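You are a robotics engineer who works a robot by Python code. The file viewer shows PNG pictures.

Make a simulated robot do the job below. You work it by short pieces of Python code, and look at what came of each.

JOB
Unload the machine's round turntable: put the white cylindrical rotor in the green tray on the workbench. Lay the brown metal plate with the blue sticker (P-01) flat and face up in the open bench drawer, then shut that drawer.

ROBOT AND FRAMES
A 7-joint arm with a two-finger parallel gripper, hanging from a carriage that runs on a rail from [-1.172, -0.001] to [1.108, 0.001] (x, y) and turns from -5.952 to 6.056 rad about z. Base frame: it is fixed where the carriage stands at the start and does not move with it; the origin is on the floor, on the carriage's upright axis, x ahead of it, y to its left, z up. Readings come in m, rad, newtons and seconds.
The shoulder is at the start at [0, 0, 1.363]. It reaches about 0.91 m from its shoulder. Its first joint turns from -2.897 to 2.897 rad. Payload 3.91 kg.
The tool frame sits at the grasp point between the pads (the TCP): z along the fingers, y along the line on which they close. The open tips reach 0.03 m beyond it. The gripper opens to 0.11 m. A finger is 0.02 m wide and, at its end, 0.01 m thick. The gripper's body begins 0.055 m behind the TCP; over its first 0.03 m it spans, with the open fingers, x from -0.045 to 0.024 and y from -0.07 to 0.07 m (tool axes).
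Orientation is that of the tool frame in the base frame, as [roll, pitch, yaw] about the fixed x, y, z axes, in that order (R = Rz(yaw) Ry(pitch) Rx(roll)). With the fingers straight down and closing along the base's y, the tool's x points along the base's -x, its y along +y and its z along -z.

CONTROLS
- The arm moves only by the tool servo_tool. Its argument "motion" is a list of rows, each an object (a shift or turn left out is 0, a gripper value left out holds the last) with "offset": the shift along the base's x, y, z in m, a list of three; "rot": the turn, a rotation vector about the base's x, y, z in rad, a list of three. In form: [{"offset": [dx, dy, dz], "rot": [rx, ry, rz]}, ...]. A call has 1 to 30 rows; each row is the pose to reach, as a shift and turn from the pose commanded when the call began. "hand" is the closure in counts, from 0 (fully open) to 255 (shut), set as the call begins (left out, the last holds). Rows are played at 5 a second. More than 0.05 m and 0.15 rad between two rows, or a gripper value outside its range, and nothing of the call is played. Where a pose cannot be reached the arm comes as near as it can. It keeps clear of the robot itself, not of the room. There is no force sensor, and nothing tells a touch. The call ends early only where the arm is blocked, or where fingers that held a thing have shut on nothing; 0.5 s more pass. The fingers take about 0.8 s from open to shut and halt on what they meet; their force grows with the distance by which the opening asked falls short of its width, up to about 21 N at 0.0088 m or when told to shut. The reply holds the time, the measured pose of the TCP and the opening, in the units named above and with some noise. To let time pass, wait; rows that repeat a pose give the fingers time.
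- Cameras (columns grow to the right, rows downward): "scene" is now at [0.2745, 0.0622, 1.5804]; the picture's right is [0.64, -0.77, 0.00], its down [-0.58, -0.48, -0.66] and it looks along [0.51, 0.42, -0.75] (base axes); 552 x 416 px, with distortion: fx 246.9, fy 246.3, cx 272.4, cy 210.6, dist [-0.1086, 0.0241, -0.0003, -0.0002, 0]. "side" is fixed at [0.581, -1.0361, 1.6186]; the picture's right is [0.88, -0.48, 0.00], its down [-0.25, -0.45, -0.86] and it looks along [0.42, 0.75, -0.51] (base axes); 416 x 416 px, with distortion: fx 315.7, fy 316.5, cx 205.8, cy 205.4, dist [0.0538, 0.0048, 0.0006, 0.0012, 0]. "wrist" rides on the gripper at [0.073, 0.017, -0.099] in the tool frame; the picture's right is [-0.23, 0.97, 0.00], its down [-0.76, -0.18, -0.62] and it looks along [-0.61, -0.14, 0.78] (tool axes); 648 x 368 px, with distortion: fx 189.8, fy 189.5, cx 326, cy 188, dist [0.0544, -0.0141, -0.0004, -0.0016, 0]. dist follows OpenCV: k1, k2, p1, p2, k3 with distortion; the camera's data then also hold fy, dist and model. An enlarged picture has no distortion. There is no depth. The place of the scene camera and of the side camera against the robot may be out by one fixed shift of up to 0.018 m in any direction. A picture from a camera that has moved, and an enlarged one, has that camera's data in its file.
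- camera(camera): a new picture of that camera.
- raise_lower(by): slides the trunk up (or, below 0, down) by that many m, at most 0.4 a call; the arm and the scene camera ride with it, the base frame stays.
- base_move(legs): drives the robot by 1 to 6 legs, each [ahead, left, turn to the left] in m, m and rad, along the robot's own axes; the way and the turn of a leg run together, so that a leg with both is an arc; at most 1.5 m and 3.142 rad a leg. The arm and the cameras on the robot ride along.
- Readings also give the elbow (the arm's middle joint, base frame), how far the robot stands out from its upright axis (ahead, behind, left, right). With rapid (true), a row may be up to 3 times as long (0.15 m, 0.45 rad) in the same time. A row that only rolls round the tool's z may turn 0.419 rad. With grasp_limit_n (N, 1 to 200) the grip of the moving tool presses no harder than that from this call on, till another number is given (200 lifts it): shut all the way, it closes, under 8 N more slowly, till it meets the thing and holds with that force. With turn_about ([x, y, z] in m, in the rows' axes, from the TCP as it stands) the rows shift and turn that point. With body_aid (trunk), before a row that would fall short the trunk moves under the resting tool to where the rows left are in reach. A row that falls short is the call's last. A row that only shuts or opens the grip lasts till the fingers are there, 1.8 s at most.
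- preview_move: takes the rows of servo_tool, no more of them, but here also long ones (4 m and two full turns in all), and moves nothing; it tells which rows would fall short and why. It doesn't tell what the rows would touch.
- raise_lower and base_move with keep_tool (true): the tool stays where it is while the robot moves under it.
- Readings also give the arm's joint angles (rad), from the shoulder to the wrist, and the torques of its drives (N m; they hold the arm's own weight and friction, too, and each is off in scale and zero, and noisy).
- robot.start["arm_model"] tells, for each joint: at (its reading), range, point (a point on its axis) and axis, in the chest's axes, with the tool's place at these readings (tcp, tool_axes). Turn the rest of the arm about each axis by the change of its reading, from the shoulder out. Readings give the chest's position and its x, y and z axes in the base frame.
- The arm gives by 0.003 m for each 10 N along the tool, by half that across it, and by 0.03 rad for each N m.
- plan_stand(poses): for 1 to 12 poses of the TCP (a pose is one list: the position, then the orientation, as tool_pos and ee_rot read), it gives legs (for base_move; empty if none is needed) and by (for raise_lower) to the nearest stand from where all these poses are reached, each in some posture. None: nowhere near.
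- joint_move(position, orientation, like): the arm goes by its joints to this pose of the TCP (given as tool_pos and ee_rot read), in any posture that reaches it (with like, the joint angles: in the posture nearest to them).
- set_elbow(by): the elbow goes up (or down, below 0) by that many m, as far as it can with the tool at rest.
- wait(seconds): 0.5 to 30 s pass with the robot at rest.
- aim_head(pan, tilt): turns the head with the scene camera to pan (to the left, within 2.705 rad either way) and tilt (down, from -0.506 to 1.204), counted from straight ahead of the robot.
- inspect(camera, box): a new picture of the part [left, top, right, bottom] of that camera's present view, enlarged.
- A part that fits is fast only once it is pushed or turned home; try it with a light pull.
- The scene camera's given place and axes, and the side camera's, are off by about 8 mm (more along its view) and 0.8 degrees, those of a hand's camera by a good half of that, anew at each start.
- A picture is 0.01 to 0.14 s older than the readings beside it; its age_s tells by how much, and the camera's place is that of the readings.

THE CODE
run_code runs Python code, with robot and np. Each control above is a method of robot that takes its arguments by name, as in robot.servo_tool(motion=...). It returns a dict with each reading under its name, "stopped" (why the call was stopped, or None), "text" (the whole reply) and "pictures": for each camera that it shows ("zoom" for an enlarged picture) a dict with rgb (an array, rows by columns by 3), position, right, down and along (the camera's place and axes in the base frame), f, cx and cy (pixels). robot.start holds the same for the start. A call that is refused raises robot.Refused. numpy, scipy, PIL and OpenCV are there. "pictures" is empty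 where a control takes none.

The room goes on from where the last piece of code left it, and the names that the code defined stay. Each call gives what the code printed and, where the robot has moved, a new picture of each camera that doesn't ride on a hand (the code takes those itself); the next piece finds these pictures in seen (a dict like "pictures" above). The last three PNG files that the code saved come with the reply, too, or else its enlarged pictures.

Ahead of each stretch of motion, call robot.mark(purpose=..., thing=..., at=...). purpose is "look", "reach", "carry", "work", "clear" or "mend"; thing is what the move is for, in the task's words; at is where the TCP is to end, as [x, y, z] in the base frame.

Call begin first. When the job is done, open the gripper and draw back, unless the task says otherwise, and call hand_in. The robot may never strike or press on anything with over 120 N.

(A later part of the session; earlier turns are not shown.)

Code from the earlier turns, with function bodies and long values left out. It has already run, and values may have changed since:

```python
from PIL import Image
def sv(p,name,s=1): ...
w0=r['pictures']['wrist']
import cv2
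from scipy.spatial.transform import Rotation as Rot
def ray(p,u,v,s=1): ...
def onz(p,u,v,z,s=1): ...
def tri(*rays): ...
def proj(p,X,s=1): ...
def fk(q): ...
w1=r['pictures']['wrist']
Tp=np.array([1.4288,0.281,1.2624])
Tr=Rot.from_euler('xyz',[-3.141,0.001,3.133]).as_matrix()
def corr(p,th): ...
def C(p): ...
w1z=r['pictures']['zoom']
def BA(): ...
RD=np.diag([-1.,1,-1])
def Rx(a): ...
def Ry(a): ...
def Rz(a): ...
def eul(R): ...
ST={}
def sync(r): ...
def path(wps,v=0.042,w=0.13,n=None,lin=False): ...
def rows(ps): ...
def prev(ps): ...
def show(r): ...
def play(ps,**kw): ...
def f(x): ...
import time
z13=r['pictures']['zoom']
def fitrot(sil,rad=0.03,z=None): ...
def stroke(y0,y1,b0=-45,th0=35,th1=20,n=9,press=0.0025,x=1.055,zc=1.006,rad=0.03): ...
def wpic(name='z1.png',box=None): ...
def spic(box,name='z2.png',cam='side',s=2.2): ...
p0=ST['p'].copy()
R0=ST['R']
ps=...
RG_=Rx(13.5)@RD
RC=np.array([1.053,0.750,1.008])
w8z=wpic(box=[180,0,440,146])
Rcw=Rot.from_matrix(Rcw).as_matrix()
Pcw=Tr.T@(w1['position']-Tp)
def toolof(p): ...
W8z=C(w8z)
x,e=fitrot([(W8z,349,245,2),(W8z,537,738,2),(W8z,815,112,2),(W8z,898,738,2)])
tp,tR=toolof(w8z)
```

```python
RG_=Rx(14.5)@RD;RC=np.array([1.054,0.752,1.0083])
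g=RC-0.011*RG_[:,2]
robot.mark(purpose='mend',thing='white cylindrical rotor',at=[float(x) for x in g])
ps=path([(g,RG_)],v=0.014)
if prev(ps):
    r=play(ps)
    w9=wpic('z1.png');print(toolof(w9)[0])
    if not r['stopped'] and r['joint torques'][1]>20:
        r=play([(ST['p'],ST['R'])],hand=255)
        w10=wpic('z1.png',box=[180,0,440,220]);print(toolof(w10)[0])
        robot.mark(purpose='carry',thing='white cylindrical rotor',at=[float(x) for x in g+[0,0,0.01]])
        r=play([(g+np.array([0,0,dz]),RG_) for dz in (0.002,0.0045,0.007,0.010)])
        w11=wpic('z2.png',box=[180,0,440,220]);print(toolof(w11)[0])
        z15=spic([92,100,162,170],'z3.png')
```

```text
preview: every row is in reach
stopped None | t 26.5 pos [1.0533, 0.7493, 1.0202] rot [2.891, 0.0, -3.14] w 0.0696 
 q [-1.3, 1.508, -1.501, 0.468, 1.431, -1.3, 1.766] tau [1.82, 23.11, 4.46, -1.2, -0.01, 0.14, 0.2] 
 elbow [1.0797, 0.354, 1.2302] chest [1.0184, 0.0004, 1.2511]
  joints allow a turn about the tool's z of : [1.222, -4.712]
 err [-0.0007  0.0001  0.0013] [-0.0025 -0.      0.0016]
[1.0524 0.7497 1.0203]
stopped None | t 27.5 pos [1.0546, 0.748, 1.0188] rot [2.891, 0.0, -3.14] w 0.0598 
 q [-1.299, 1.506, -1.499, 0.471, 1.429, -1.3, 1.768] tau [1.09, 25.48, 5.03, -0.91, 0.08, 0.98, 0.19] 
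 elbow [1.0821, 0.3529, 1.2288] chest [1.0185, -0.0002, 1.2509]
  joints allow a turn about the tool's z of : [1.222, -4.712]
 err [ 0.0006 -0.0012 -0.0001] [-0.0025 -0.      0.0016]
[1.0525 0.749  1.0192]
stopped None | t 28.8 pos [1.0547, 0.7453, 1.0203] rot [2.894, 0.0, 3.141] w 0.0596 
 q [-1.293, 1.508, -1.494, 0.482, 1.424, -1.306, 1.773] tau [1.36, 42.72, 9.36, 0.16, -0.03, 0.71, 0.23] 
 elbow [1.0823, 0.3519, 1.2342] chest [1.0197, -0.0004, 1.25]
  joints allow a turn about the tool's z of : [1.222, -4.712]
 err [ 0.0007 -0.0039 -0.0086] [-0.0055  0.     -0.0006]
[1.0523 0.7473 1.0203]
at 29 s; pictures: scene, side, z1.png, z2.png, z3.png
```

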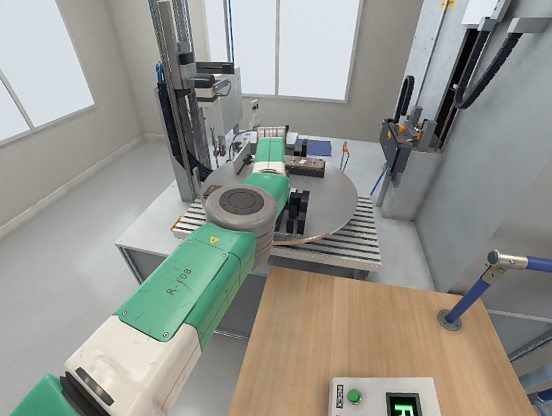

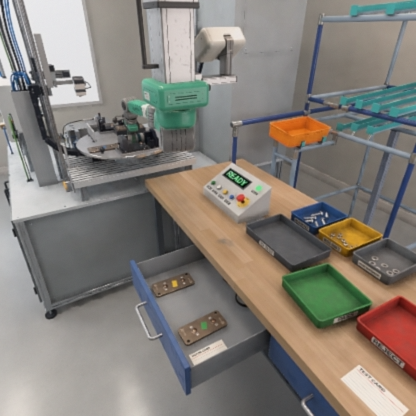

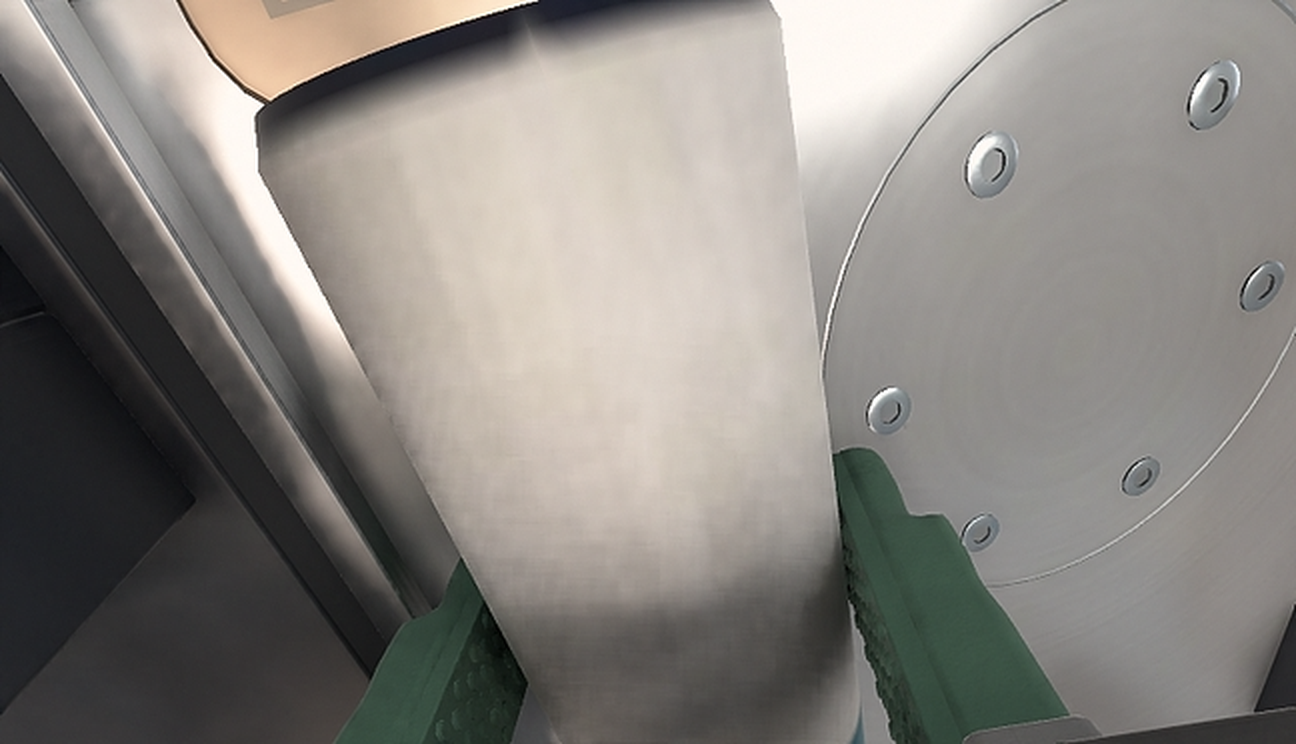

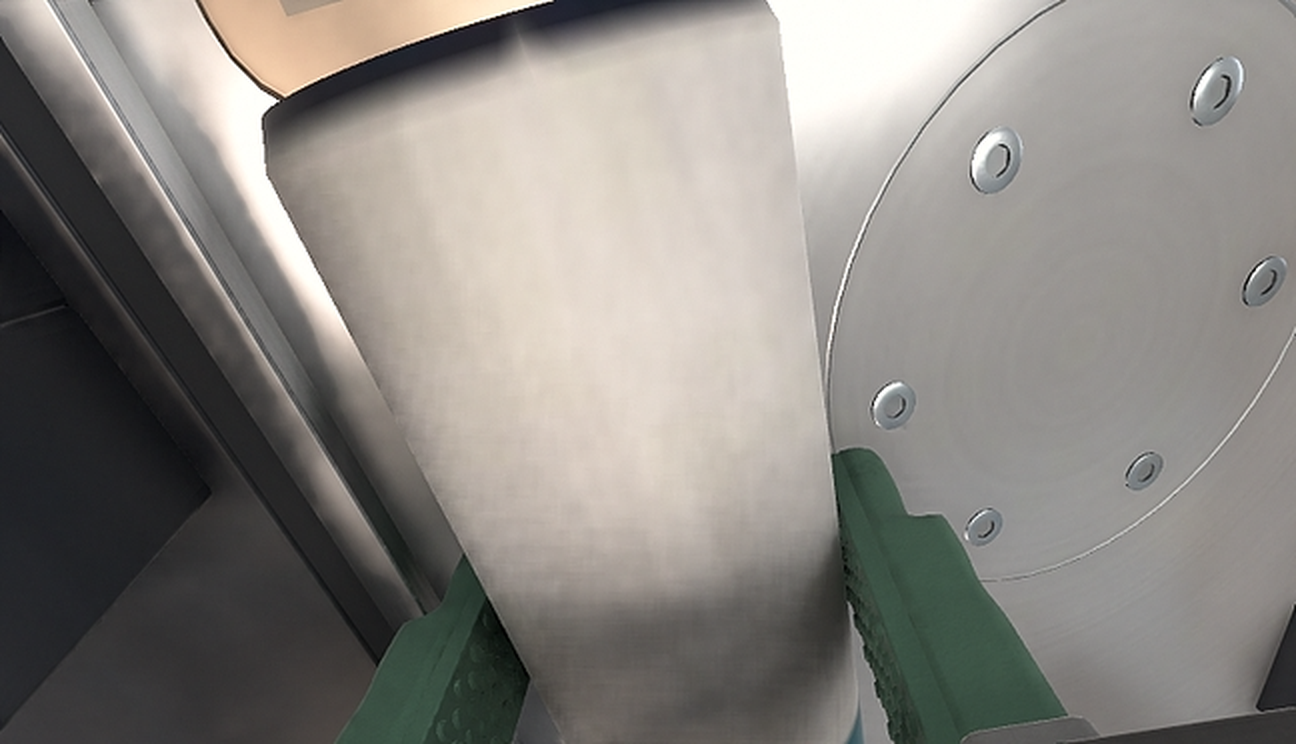

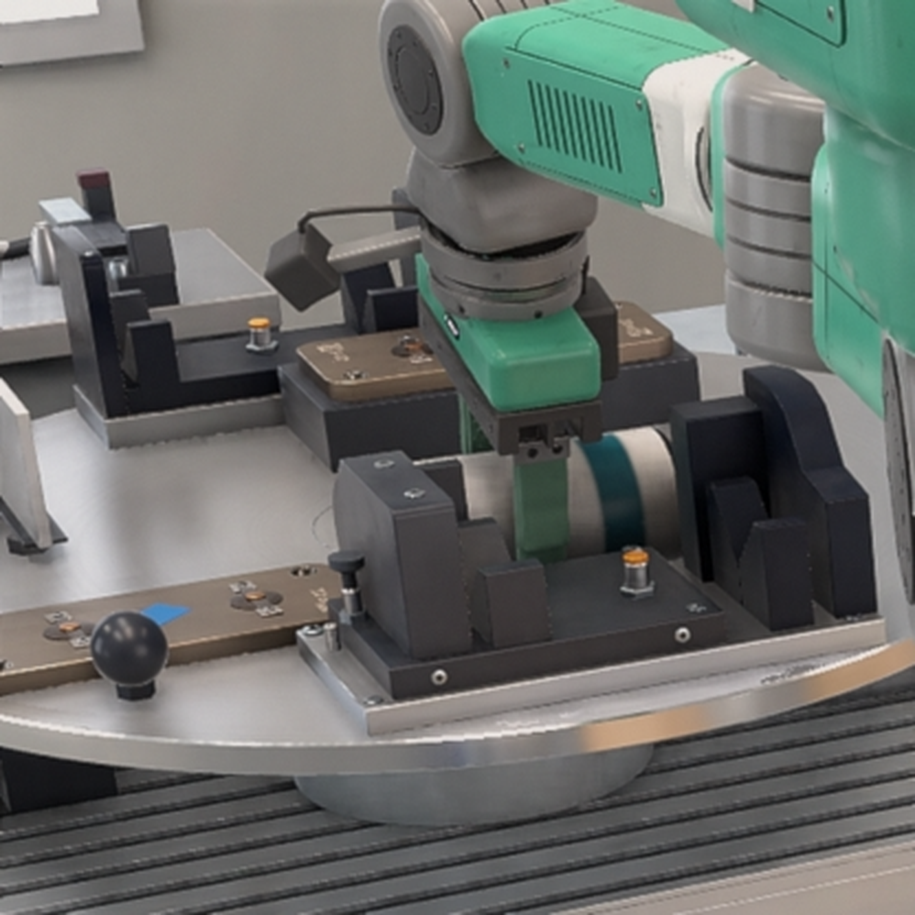

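```python
r=play([(g+np.array([0,0,dz]),RG_) for dz in (0.0125,0.015,0.017)]) if False else None
def play(ps,tol=0.025,**kw):
    for i in range(0,len(ps),30):
        c=ps[i:i+30]
        r=robot.servo_tool(motion=rows(c),**kw);ST['r']=r;show(r)
        ep=np.array(r['tool_pos'])-c[-1][0];er=(Rot.from_euler('xyz',r['ee_rot'])*Rot.from_matrix(c[-1][1]).inv()).as_rotvec()
        print(' err',ep,er)
        if r['stopped'] or np.linalg.norm(ep)>tol: print(r['text']);sync(r);return r
        ST['p'],ST['R']=c[-1]
    return r
r=play([(g+np.array([0,0,dz]),RG_) for dz in (0.0125,0.015,0.017)])
w12=wpic('z2.png',box=[180,0,440,220]);print(toolof(w12)[0])
```

```text
stopped None | t 29.9 pos [1.0527, 0.7443, 1.0292] rot [2.896, 0.001, -3.141] w 0.0597 
 q [-1.29, 1.518, -1.489, 0.492, 1.424, -1.323, 1.778] tau [1.52, 43.98, 9.83, -0.15, -0.13, 1.18, 0.16] 
 elbow [1.0815, 0.3519, 1.2368] chest [1.0196, -0.0005, 1.2502]
  joints allow a turn about the tool's z of : [1.222, -4.712]
 err [-0.0013 -0.0049 -0.0067] [-0.0075 -0.001   0.0006]
[1.0522 0.7467 1.0298]
at 30 s; pictures: scene, side, z2.png
```

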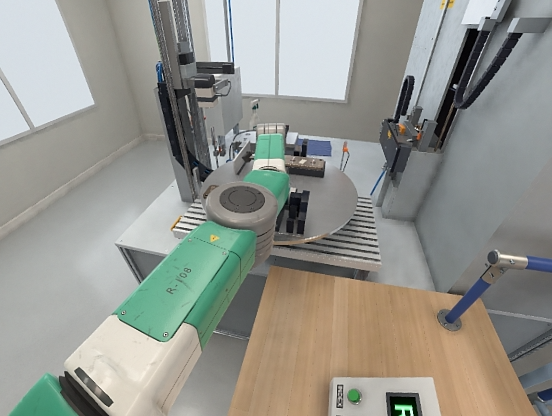

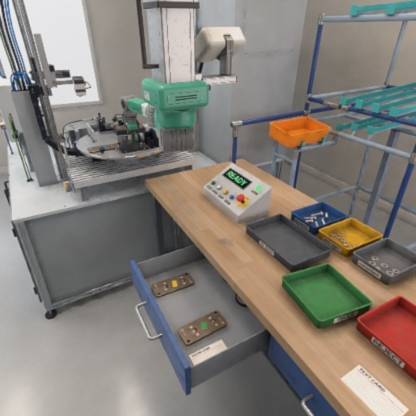

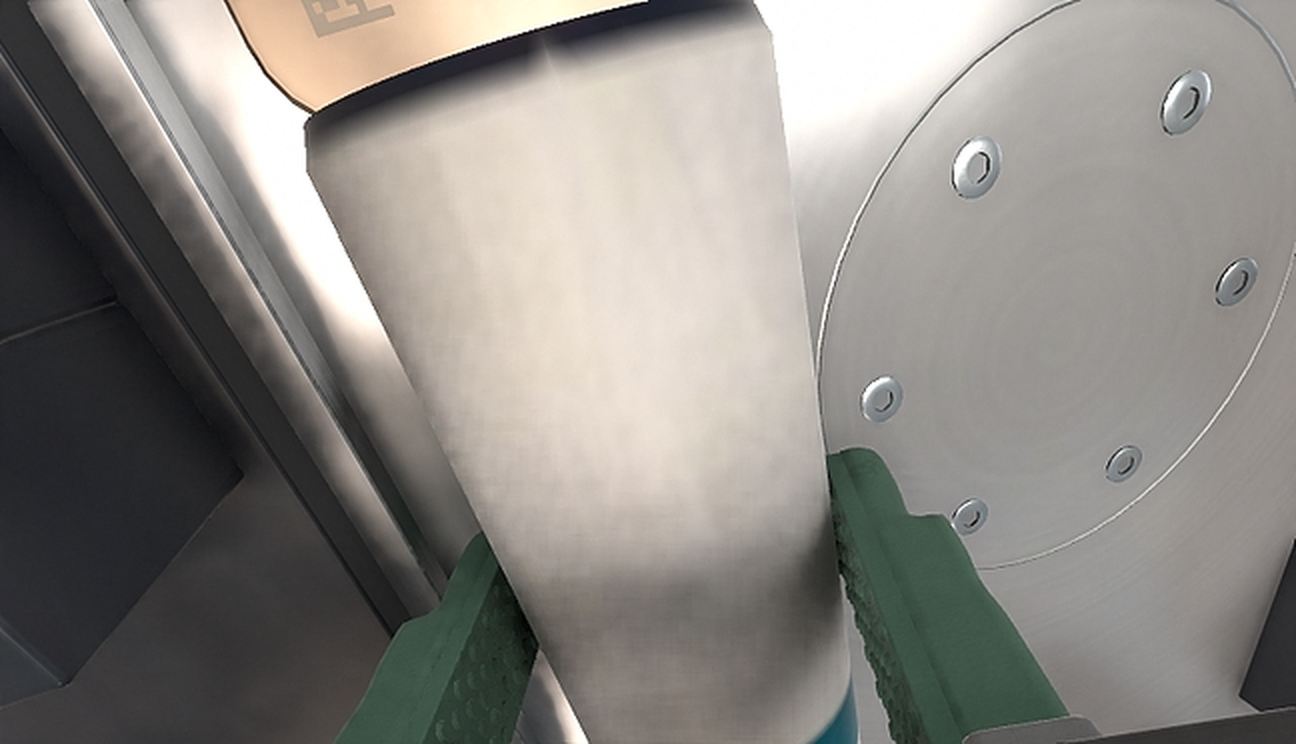

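```python
for p,pts in [(w10,[(259,170),(527,685),(782,20),(860,700)]),(w11,[(267,175),(531,682),(779,25),(859,700)]),(w12,[(308,172),(585,738),(773,40),(855,700)])]:
    W=C(p);x,e=fitrot([(W,*uv,2) for uv in pts]);tp,tR=toolof(p);print(x,e,tR.T@(np.array([1.053,x[0],x[1]])-tp))
tp,tR=toolof(w11);Z15=C(z15)
for uv,xx in [((615,375),-.045),((617,312),-.045),((597,279),-.045),((597,437),-.024),((497,452),.024),((598,400),-.024),((598,335),-.024),((440,385),.024)]:
    o,d=ray(Z15,*uv,2.2);o=tR.T@(o-tp);d=tR.T@d;print(uv,o+d*(xx-o[0])/d[0])
from PIL import ImageDraw
def boxpts(lo,hi): return np.array([[x,y,z] for x in (lo[0],hi[0]) for y in (lo[1],hi[1]) for z in (lo[2],hi[2])])
def drawbox(dr,p,P8,s,col):
    uv=proj(p,P8,s)
    for i in range(8):
        for b in (1,2,4):
            if not i&b: dr.line([tuple(uv[i]),tuple(uv[i|b])],fill=col)
z16=spic([85,70,175,160],'z3.png')
tp,tR=toolof(w12);im=Image.open('z3.png');dr=ImageDraw.Draw(im)
for lo,hi in [((-.024,-.055,-.11),(.024,.055,-.055)),((-.045,-.025,-.115),(-.024,.025,-.075)),((-.05,-.05,-.255),(.05,.05,-.155))]:
    drawbox(dr,C(z16),tp+boxpts(lo,hi)@tR.T,2.2,'red')
im.save('z3.png')
```

```text
[ 0.7512  1.0088 -0.0051] [-0.0002  0.0002 -0.0001  0.0001] [-0.0005 -0.0004  0.0107]
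[ 0.7498  1.0082 -0.0023] [-0.0001  0.0001 -0.0001  0.0001] [-0.0007 -0.0005  0.0124]
[ 0.7515  1.0089 -0.0011] [-0.0001  0.0001 -0.0001  0.0001] [-0.0008 -0.0003  0.0214]
(615, 375) [-0.045  -0.011  -0.0572]
(617, 312) [-0.045  -0.0161 -0.0906]
(597, 279) [-0.045   0.0098 -0.0928]
(597, 437) [-0.024  -0.0477 -0.0506]
(497, 452) [ 0.024  -0.06   -0.0584]
(598, 400) [-0.024  -0.0506 -0.0703]
(598, 335) [-0.024  -0.0533 -0.1028]
(440, 385) [ 0.024   0.0205 -0.0459]
at 30 s; pictures: z3.png
```

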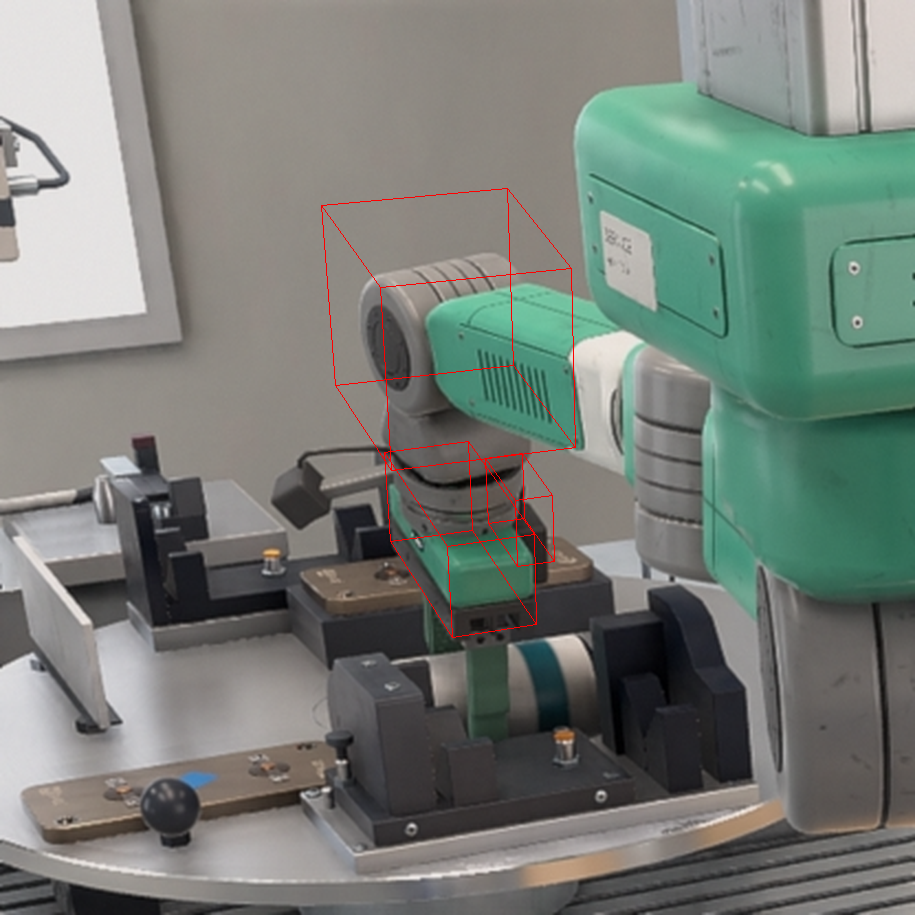

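```python
def ttrot(pa,pb,box):
    a=cv2.cvtColor(np.asarray(pa['rgb']).astype(np.uint8),cv2.COLOR_RGB2GRAY);b=cv2.cvtColor(np.asarray(pb['rgb']).astype(np.uint8),cv2.COLOR_RGB2GRAY)
    l,t,r_,bt=box;m=cv2.matchTemplate(b,a[t:bt,l:r_],cv2.TM_CCOEFF_NORMED);_,mx,_,loc=cv2.minMaxLoc(m);return loc[0]-l,loc[1]-t,round(mx,2)
def ttcheck(name='z3.png'):
    z=spic([92,100,162,170],name);d=ttrot(z13,z,(38,274,80,320));print('knob shift px',d);return d
p0=ST['p'].copy()
robot.mark(purpose='carry',thing='white cylindrical rotor',at=[1.083,0.748,1.03])
r=play([(p0+[0,0,-0.004],RG_),(p0+[0.003,0,-0.004],RG_),(p0+[0.007,0,-0.004],Rx(14.7)@RD),(p0+[0.011,0,-0.004],Rx(14.9)@RD)])
d=ttcheck()
w13=wpic('z2.png',box=[180,0,440,220]);print(toolof(w13)[0])
```

```text
stopped None | t 31.1 pos [1.0627, 0.7446, 1.0301] rot [2.883, 0.0, -3.139] w 0.0595 
 q [-1.248, 1.513, -1.485, 0.546, 1.412, -1.311, 1.789] tau [4.74, 36.5, 7.82, -1.84, -0.93, 0.67, 0.1] 
 elbow [1.1008, 0.3501, 1.2322] chest [1.0187, -0.0008, 1.2501]
  joints allow a turn about the tool's z of : [1.222, -4.712]
 err [-0.0023 -0.0046 -0.0018] [-0.0015 -0.      0.0026]
knob shift px (0, 0, 1.0)
[1.0621 0.7473 1.0283]
at 31 s; pictures: scene, side, z3.png, z2.png
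```

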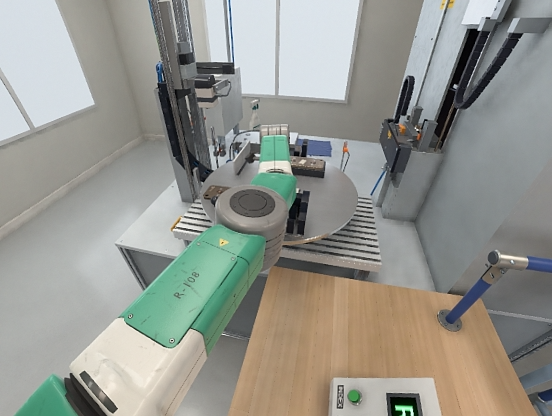

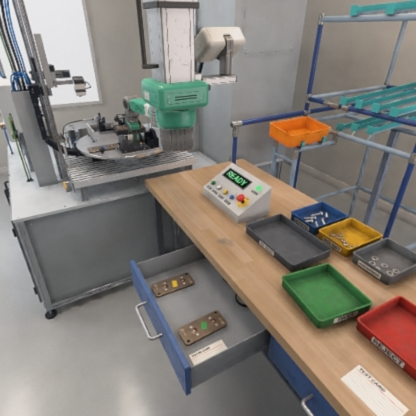

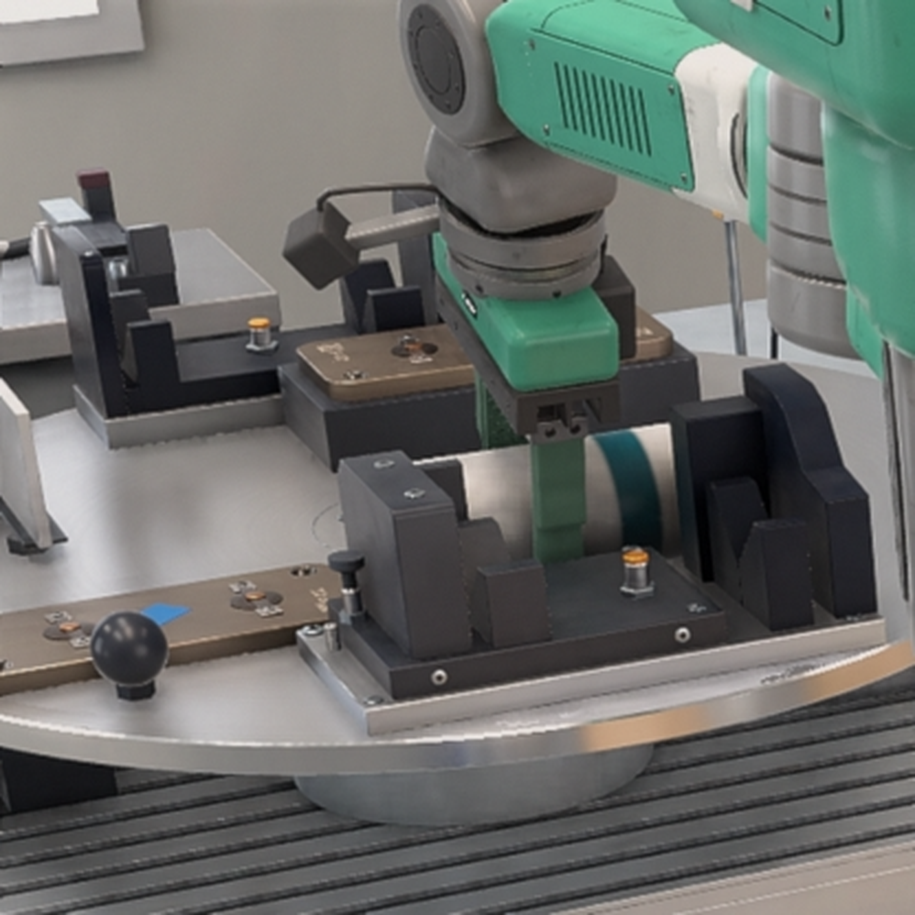

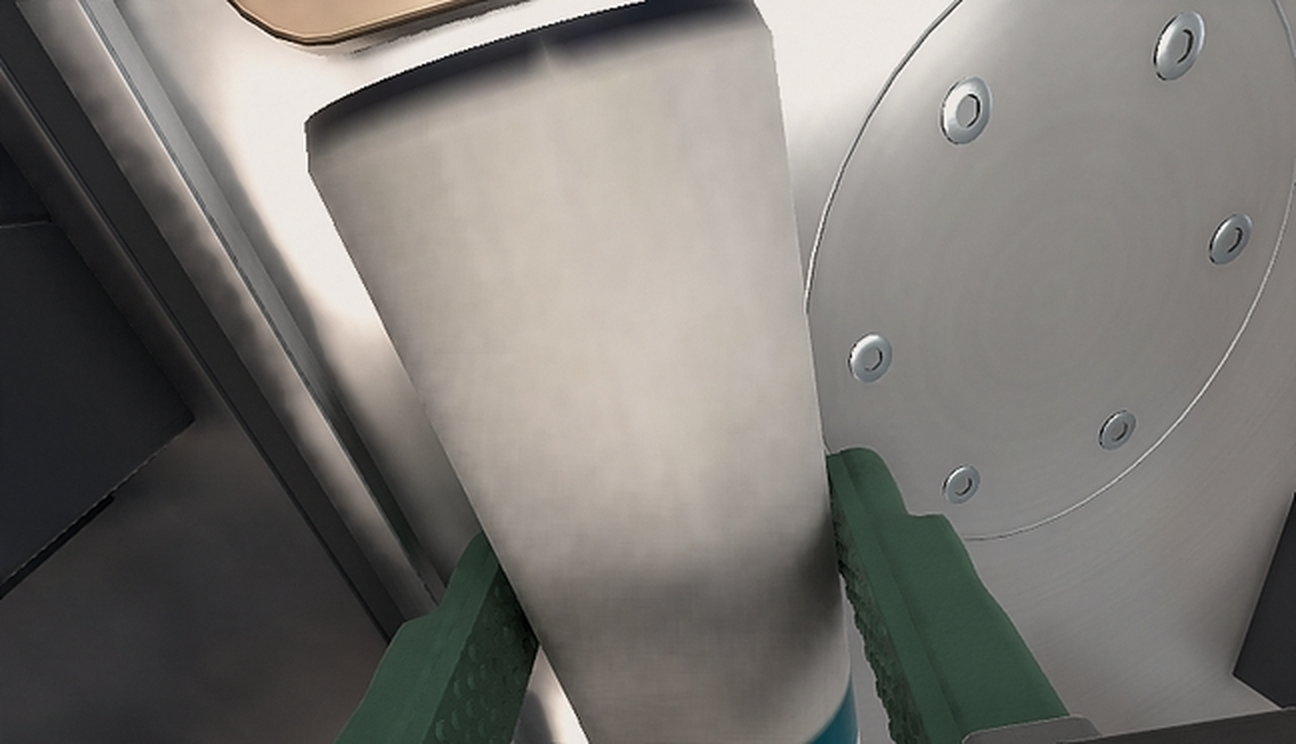

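```python
RG_=Rx(15.3)@RD
r=play([(p0+[0.017,0,-0.004],Rx(15.1)@RD),(p0+[0.024,-0.0005,-0.004],RG_),(p0+[0.030,-0.0005,-0.004],RG_),(p0+[0.030,-0.0015,-0.0075],RG_)])
print(toolof(wpic('z2.png'))[0])
g2=np.array([1.028,0.7515,1.0085])-0.017*RG_[:,2]
robot.mark(purpose='reach',thing='white cylindrical rotor',at=[float(x) for x in g2])
r=play([(ST['p'],ST['R'])],hand=93)
r=play(path([(g2,RG_)],v=0.018))
w14=wpic('z1.png');print(toolof(w14)[0]);d=ttcheck()
```

```text
stopped None | t 32.2 pos [1.0787, 0.746, 1.0298] rot [2.882, 0.0, -3.137] w 0.0595 
 q [-1.234, 1.511, -1.471, 0.525, 1.408, -1.311, 1.751] tau [5.98, 30.51, 5.43, -3.08, -1.38, 0.39, 0.17] 
 elbow [1.1016, 0.3474, 1.2321] chest [1.018, -0.0003, 1.2504]
  joints allow a turn about the tool's z of : [1.222, -4.712]
 err [-0.0053 -0.0017  0.0014] [-0.0074 -0.      0.0046]
[1.079  0.7467 1.0306]
stopped None | t 32.9 pos [1.0816, 0.7461, 1.0295] rot [2.871, -0.002, -3.137] w 0.0699 
 q [-1.21, 1.506, -1.473, 0.562, 1.403, -1.302, 1.766] tau [1.52, 26.36, 5.9, -0.73, 0.14, -0.13, 0.14] 
 elbow [1.1111, 0.3448, 1.2322] chest [1.0188, 0.0008, 1.2496]
  joints allow a turn about the tool's z of : [1.222, -4.712]
 err [-0.0024 -0.0016  0.0011] [0.0036 0.002  0.0046]
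stopped None | t 34.4 pos [1.0277, 0.7471, 1.0256] rot [2.869, -0.002, -3.139] w 0.0703 
 q [-1.272, 1.525, -1.548, 0.595, 1.449, -1.286, 1.869] tau [0.66, 25.4, 6.69, -0.82, 0.47, -0.47, 0.15] 
 elbow [1.09, 0.3526, 1.2317] chest [1.0191, 0.0009, 1.2497]
  joints allow a turn about the tool's z of : [1.047, -4.887]
 err [-0.0003  0.0001  0.0007] [0.0056 0.002  0.0026]
[1.0281 0.7482 1.0255]
knob shift px (0, 0, 1.0)
at 34 s; pictures: scene, side, z2.png, z1.png, z3.png
```

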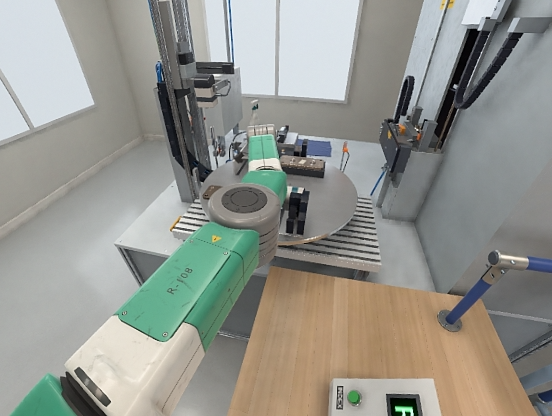

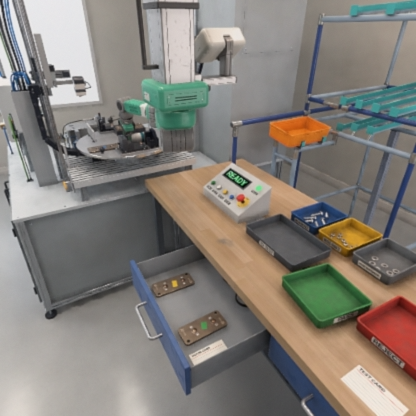

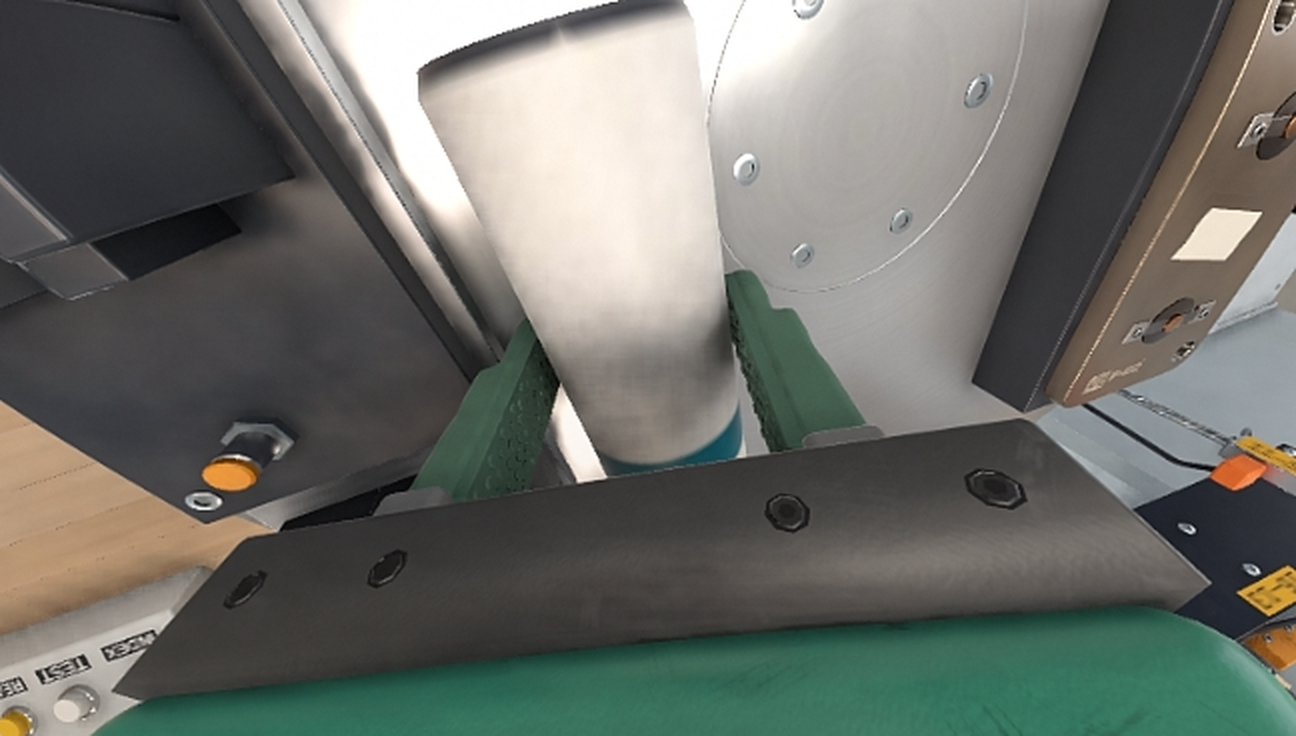

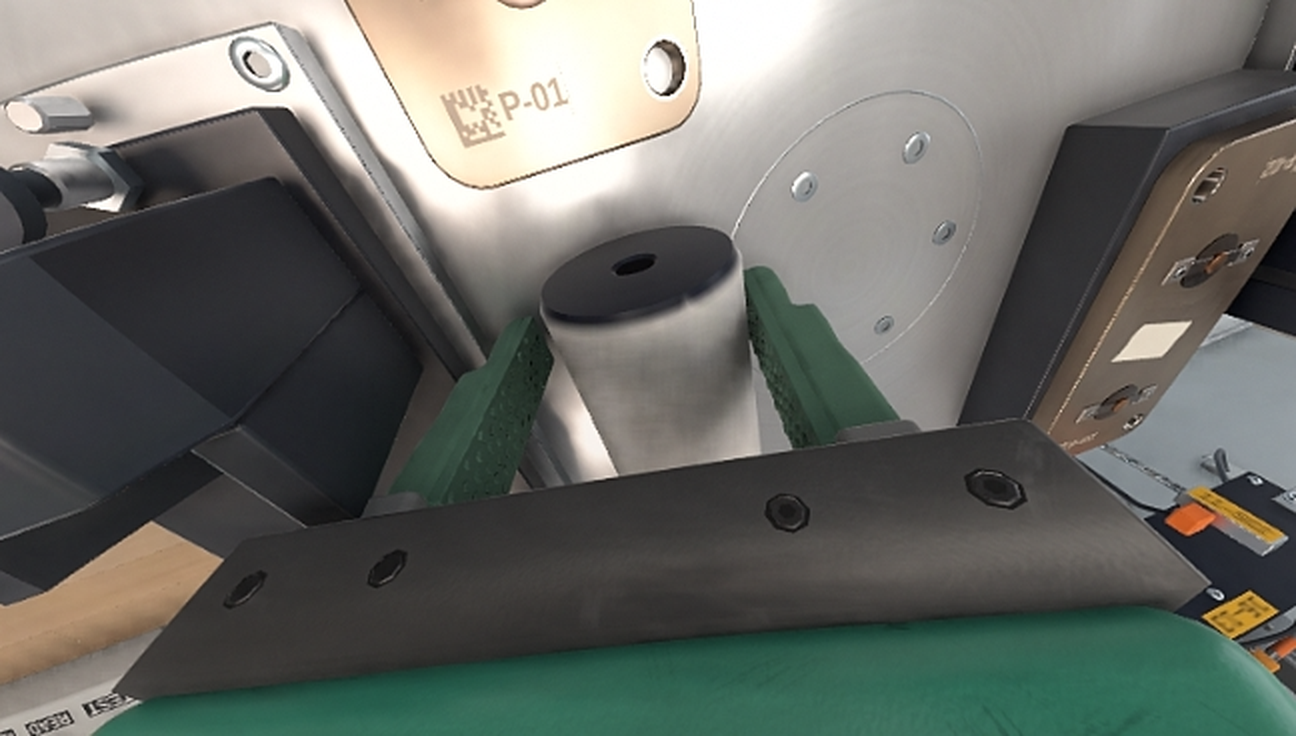

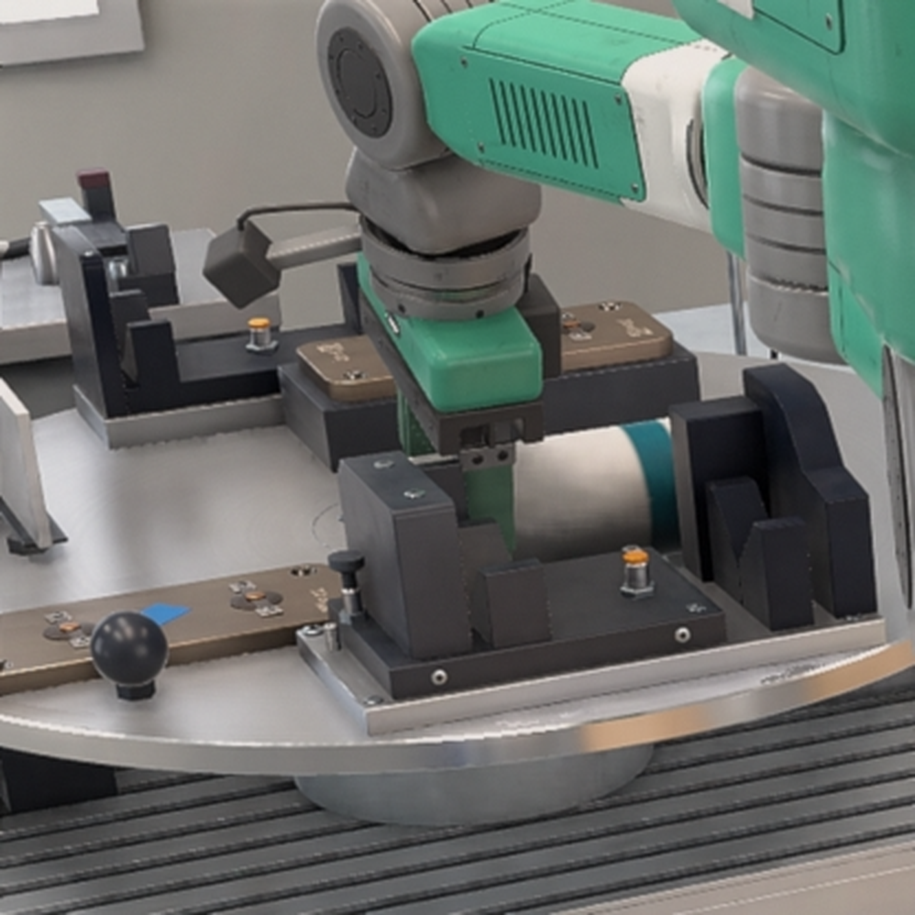

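```python
W=C(w14);E=onz(W,633,264,1.0088,2);print('left end',E,fitrot([(W,545,325,2),(W,615,470,2),(W,744,290,2),(W,761,445,2)]))
robot.mark(purpose='carry',thing='white cylindrical rotor',at=[1.04,0.747,1.052])
r=play([(ST['p'],ST['R'])],hand=255)
G0,R0=ST['p'].copy(),ST['R'].copy()
L=0.150;ZT=0.9787
EC=np.array([E[0]+L,0.7522,ZT+0.03])   # centre of the foot end
def upend(al,spin=0,dx=0,dy=0,sag=0.005):
    F=EC-[0,0,0.03];M=Ry(al)@Rx(spin)
    c=F+Ry(al)@np.array([0,0,0.03])+[dx,dy,0]
    return c+M@(G0-EC)+[0,0,sag],M@R0
ps=[upend(0,sag=0.002),upend(0.3,sag=0.0045),upend(1.5),upend(3.5),upend(6),upend(8.5,0.5),upend(10.7,1),upend(12,1.3)]
if prev(ps): r=play(ps)
w15=wpic('z1.png');print(toolof(w15)[0]);d=ttcheck()
```

```text
left end [1.0039 0.7573 1.0088] (array([0.7583, 1.0085, 0.0168]), array([-0.0001,  0.0001, -0.0001,  0.0001]))
stopped None | t 35.4 pos [1.0278, 0.749, 1.0283] rot [2.865, 0.006, -3.138] w 0.0596 
 q [-1.276, 1.529, -1.548, 0.595, 1.443, -1.286, 1.871] tau [1.12, 21.7, 5.11, -0.3, 0.89, -1.36, 0.38] 
 elbow [1.0927, 0.3483, 1.2347] chest [1.0189, 0.0017, 1.2471]
  joints allow a turn about the tool's z of : [1.047, -4.887]
 err [-0.0002  0.002   0.0034] [ 0.0096 -0.006   0.0036]
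preview: every row is in reach
stopped None | t 37.5 pos [1.0402, 0.7435, 1.0519] rot [2.851, -0.204, -3.135] w 0.0596 
 q [-1.176, 1.517, -1.415, 0.644, 1.545, -1.292, 1.812] tau [1.55, 38.49, 12.0, 0.53, 1.11, 0.7, 0.42] 
 elbow [1.1244, 0.3422, 1.2337] chest [1.0188, 0.0006, 1.2484]
  joints allow a turn about the tool's z of : [1.047, -4.712]
 err [-0.0001 -0.0031 -0.003 ] [ 0.0009 -0.0054  0.0064]
[1.0406 0.7447 1.0532]
knob shift px (0, 0, 1.0)
at 38 s; pictures: scene, side, z1.png, z3.png
```

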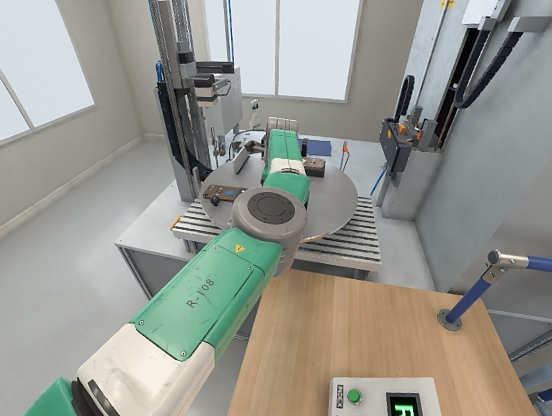

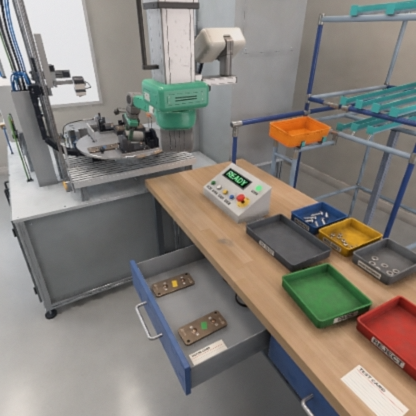

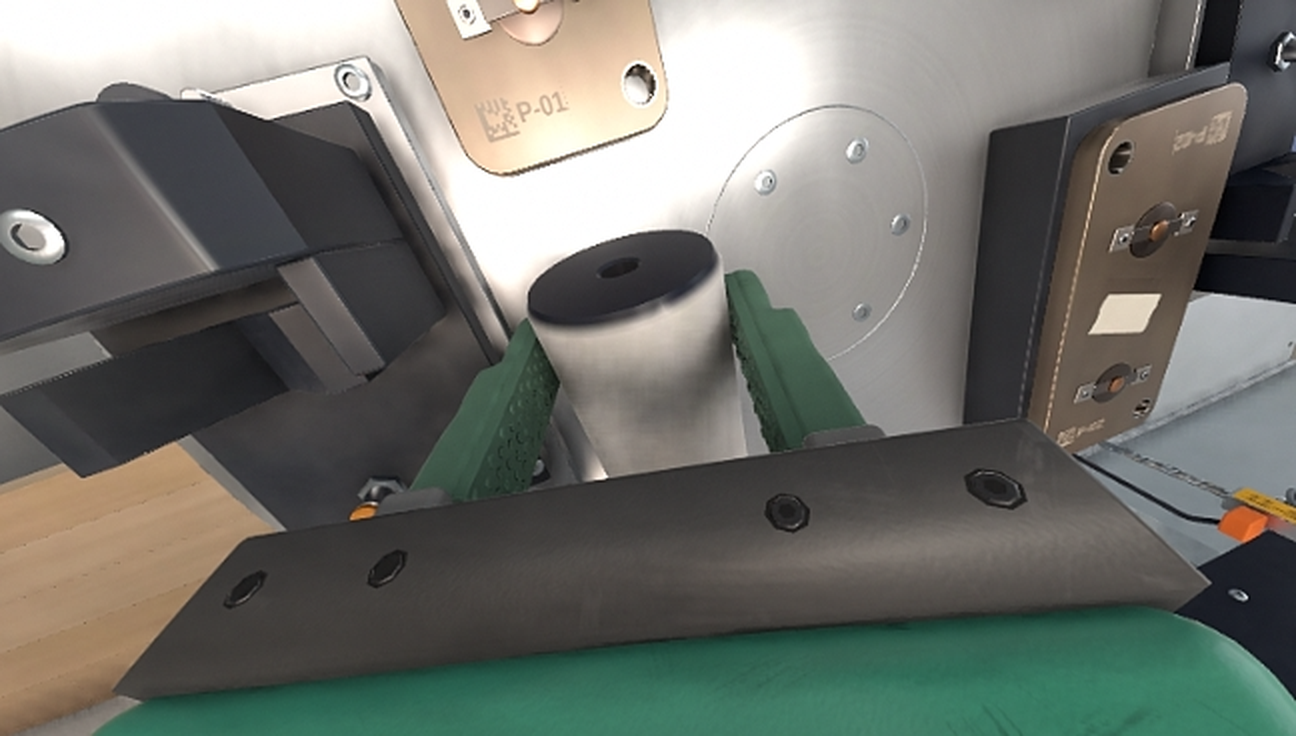

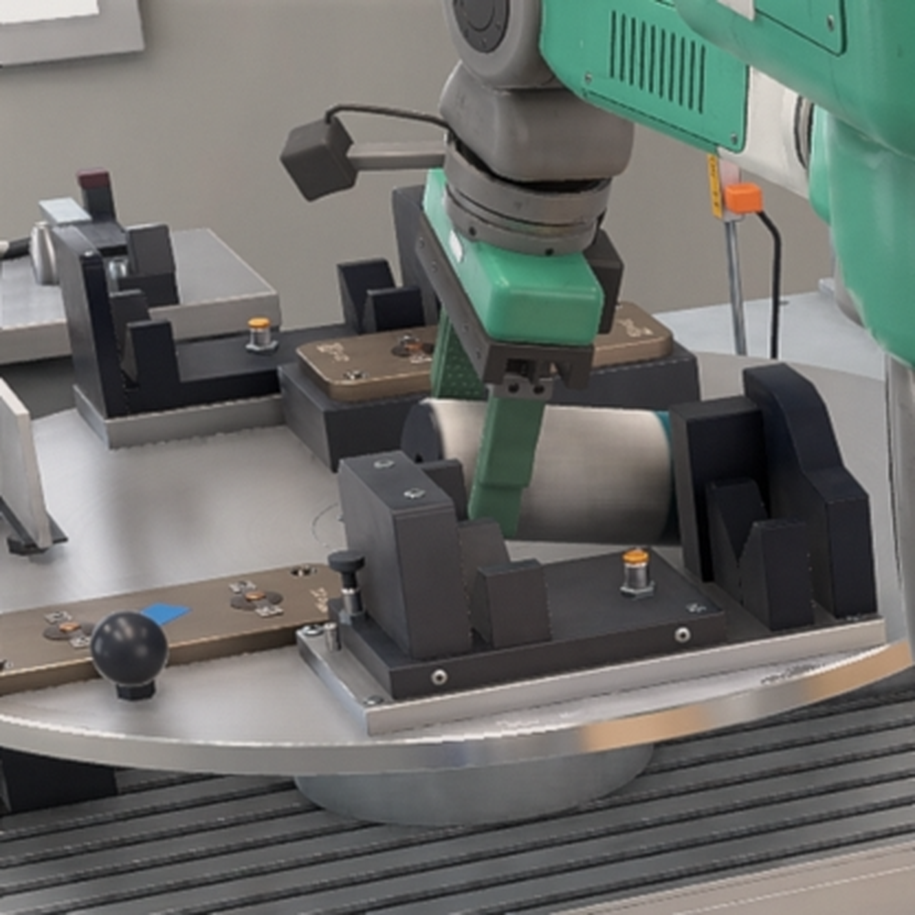

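```python
def surf(lo,hi,h=0.006):
    ax=[np.linspace(a,b,max(2,int(np.ceil((b-a)/h))+1)) for a,b in zip(lo,hi)]
    G=np.stack(np.meshgrid(*ax,indexing='ij'),-1).reshape(-1,3)
    m=np.any(np.isclose(G,lo)|np.isclose(G,hi),axis=1);return G[m]
def sph(c,r,n=200):
    i=np.arange(n)+.5;z=1-2*i/n;a=i*2.39996;return np.array(c)+r*np.stack([np.sqrt(1-z*z)*np.cos(a),np.sqrt(1-z*z)*np.sin(a),z],1)
def handpts(w):
    h=w/2;D={}
    for nm,s in (('f+',1),('f-',-1)):
        D[nm]=np.vstack([surf((-.01,h,.002),(.01,h+.0095,.03)),surf((-.01,h,-.041),(.01,h+.0145,.002)),surf((-.012,h,-.055),(.012,h+.0165,-.041))])*[1,s,1]
    D['body']=surf((-.024,-.056,-.10),(.024,.056,-.055));D['motor']=surf((-.045,-.02,-.10),(-.024,.02,-.058))
    D['cam']=sph((.078,.018,-.105),.028)
    a=np.linspace(0,6.28,30);D['flange']=np.array([[.038*np.cos(t),.038*np.sin(t),z] for t in a for z in np.linspace(-.1,-.18,9)])
    D['wrist']=sph((0,0,-.205),.058)
    return D
OBST={'lblock':((.962,.588,.97),(.996,.682,1.070)),'lsmall':((.99,.66,.97),(1.019,.693,1.057)),'lV':((1.0,.60,.97),(1.025,.68,1.037)),
'black':((.95,.59,.97),(1.10,.696,1.004)),'silver':((.937,.588,.97),(1.174,.702,.990)),'rblock':((1.112,.60,.97),(1.15,.698,1.065)),'rtall':((1.148,.59,.97),(1.170,.698,1.077)),
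'knob':((.851,.673,.97),(.883,.705,1.014)),'divider':((.865,.865,.97),(.892,1.06,1.052)),'p02':((1.02,.925,.97),(1.215,1.03,1.022)),'overhang':((.79,.782,1.255),(.90,.95,1.42)),
'mast':((.62,.76,.75),(.74,1.05,2.2)),'pole':((1.60,.49,.79),(2.2,.57,1.11))}
def boxd(P,lo,hi):
    q=np.maximum(np.array(lo)-P,P-np.array(hi));return (np.linalg.norm(np.maximum(q,0),axis=1)+np.minimum(q.max(1),0)).min()
def clear(p,R,w,obst=None,table=True,skip=()):
    best=(9,)
    for nm,P in handpts(w).items():
        Q=p+P@R.T
        for on,(lo,hi) in (obst or OBST).items(): best=min(best,(round(float(boxd(Q,lo,hi)),4),nm,on))
        if table and nm not in skip:
            m=np.linalg.norm(Q[:,:2]-[1.047,.853],axis=1)<.29
            if m.any(): best=min(best,(round(float(Q[m,2].min()-ZT),4),nm,'table'))
    return best
def wd(p,R): return round(float(np.linalg.norm(p-0.205*R[:,2]-np.array(ST['r']['chest position']))),4)
def upath(al):
    sp=np.interp(al,[12,30,45,65,90],[1.3,6.5,14,25,38]);t=np.clip((al-14)/36,0,1)
    return upend(al,sp,dx=0.052*(3*t*t-2*t**3),dy=-0.029*np.radians(sp-1.3),sag=np.interp(al,[12,45,68,90],[.005,.004,.001,.0005]))
als=[13.5,16,19,22,25,28,31,34,37,40,43,46,50,54,58,62,66,70,74,78,81,84,86.5,88.5,90]
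ps=[upath(a) for a in als]
for a,(p,R) in list(zip(als,ps))[::2]: print(a,p,wd(p,R),clear(p-[0,0,.004],R,.06))
prev(ps)
```

```text
13.5 [1.0422 0.7463 1.0578] 0.6891 (0.0149, 'f-', 'lsmall')
19 [1.0525 0.7451 1.0678] 0.6859 (0.0216, 'f-', 'lsmall')
25 [1.0707 0.7437 1.0779] 0.6849 (0.0274, 'motor', 'rtall')
31 [1.0932 0.7422 1.0869] 0.6858 (0.0154, 'f-', 'rblock')
37 [1.117  0.7399 1.0947] 0.6846 (0.0039, 'f-', 'rblock')
43 [1.1391 0.7376 1.1012] 0.6847 (0.0088, 'f-', 'rblock')
50 [1.1587 0.7347 1.1068] 0.683 (0.0029, 'f-', 'rtall')
58 [1.1758 0.7315 1.1106] 0.6794 (0.0063, 'f-', 'rtall')
66 [1.1934 0.7283 1.1122] 0.6766 (0.0096, 'f-', 'rtall')
74 [1.2111 0.7253 1.112 ] 0.6749 (0.0162, 'f-', 'rtall')
81 [1.2264 0.7228 1.1101] 0.6733 (0.0243, 'f-', 'rtall')
86.5 [1.2381 0.7208 1.1073] 0.6718 (0.0316, 'f-', 'rtall')
90 [1.2454 0.7196 1.1051] 0.6708 (0.0367, 'f-', 'rtall')
preview: every row is in reach
at 38 s; pictures: scene, side
```

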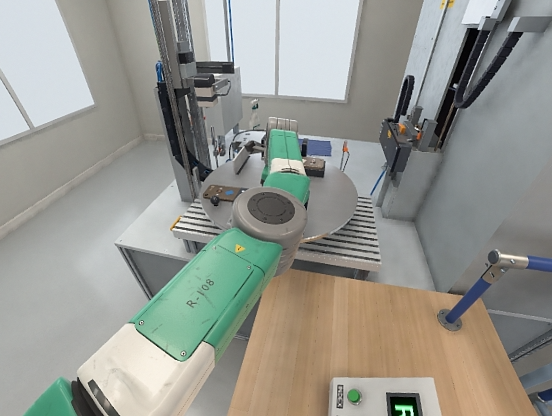

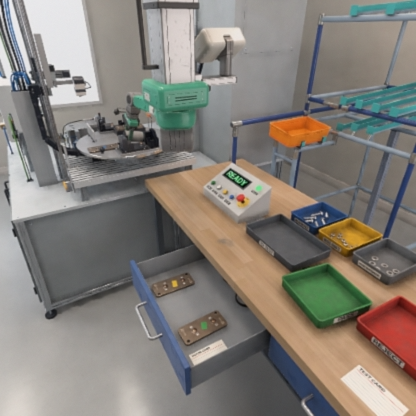

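```python
def upath(al):
    sp=np.interp(al,[12,30,45,65,90],[1.3,6.0,14,23.5,36]);t=np.clip((al-14)/36,0,1);k=3*t*t-2*t**3
    return upend(al,sp,dx=0.052*k,dy=0.012*k-0.029*np.radians(sp-1.3),sag=np.interp(al,[12,45,68,90],[.0045,.0035,.001,.0005]))
ps=[upath(a) for a in als]
cl=[clear(p-[0,0,.003],R,.06) for p,R in ps];print(min(cl),max(wd(*x) for x in ps))
robot.mark(purpose='carry',thing='white cylindrical rotor',at=[float(x) for x in ps[-1][0]])
if min(cl)[0]>0.011 and prev(ps):
    r=play(ps[:14])
w16=wpic('z1.png');print(toolof(w16)[0]);z17=spic([100,85,180,165],'z2.png');d=ttcheck()
```

```text
(0.0098, 'f-', 'rtall') 0.6955
[1.0406 0.7447 1.0532]
knob shift px (0, 0, 1.0)
at 38 s; pictures: z1.png, z2.png, z3.png
```

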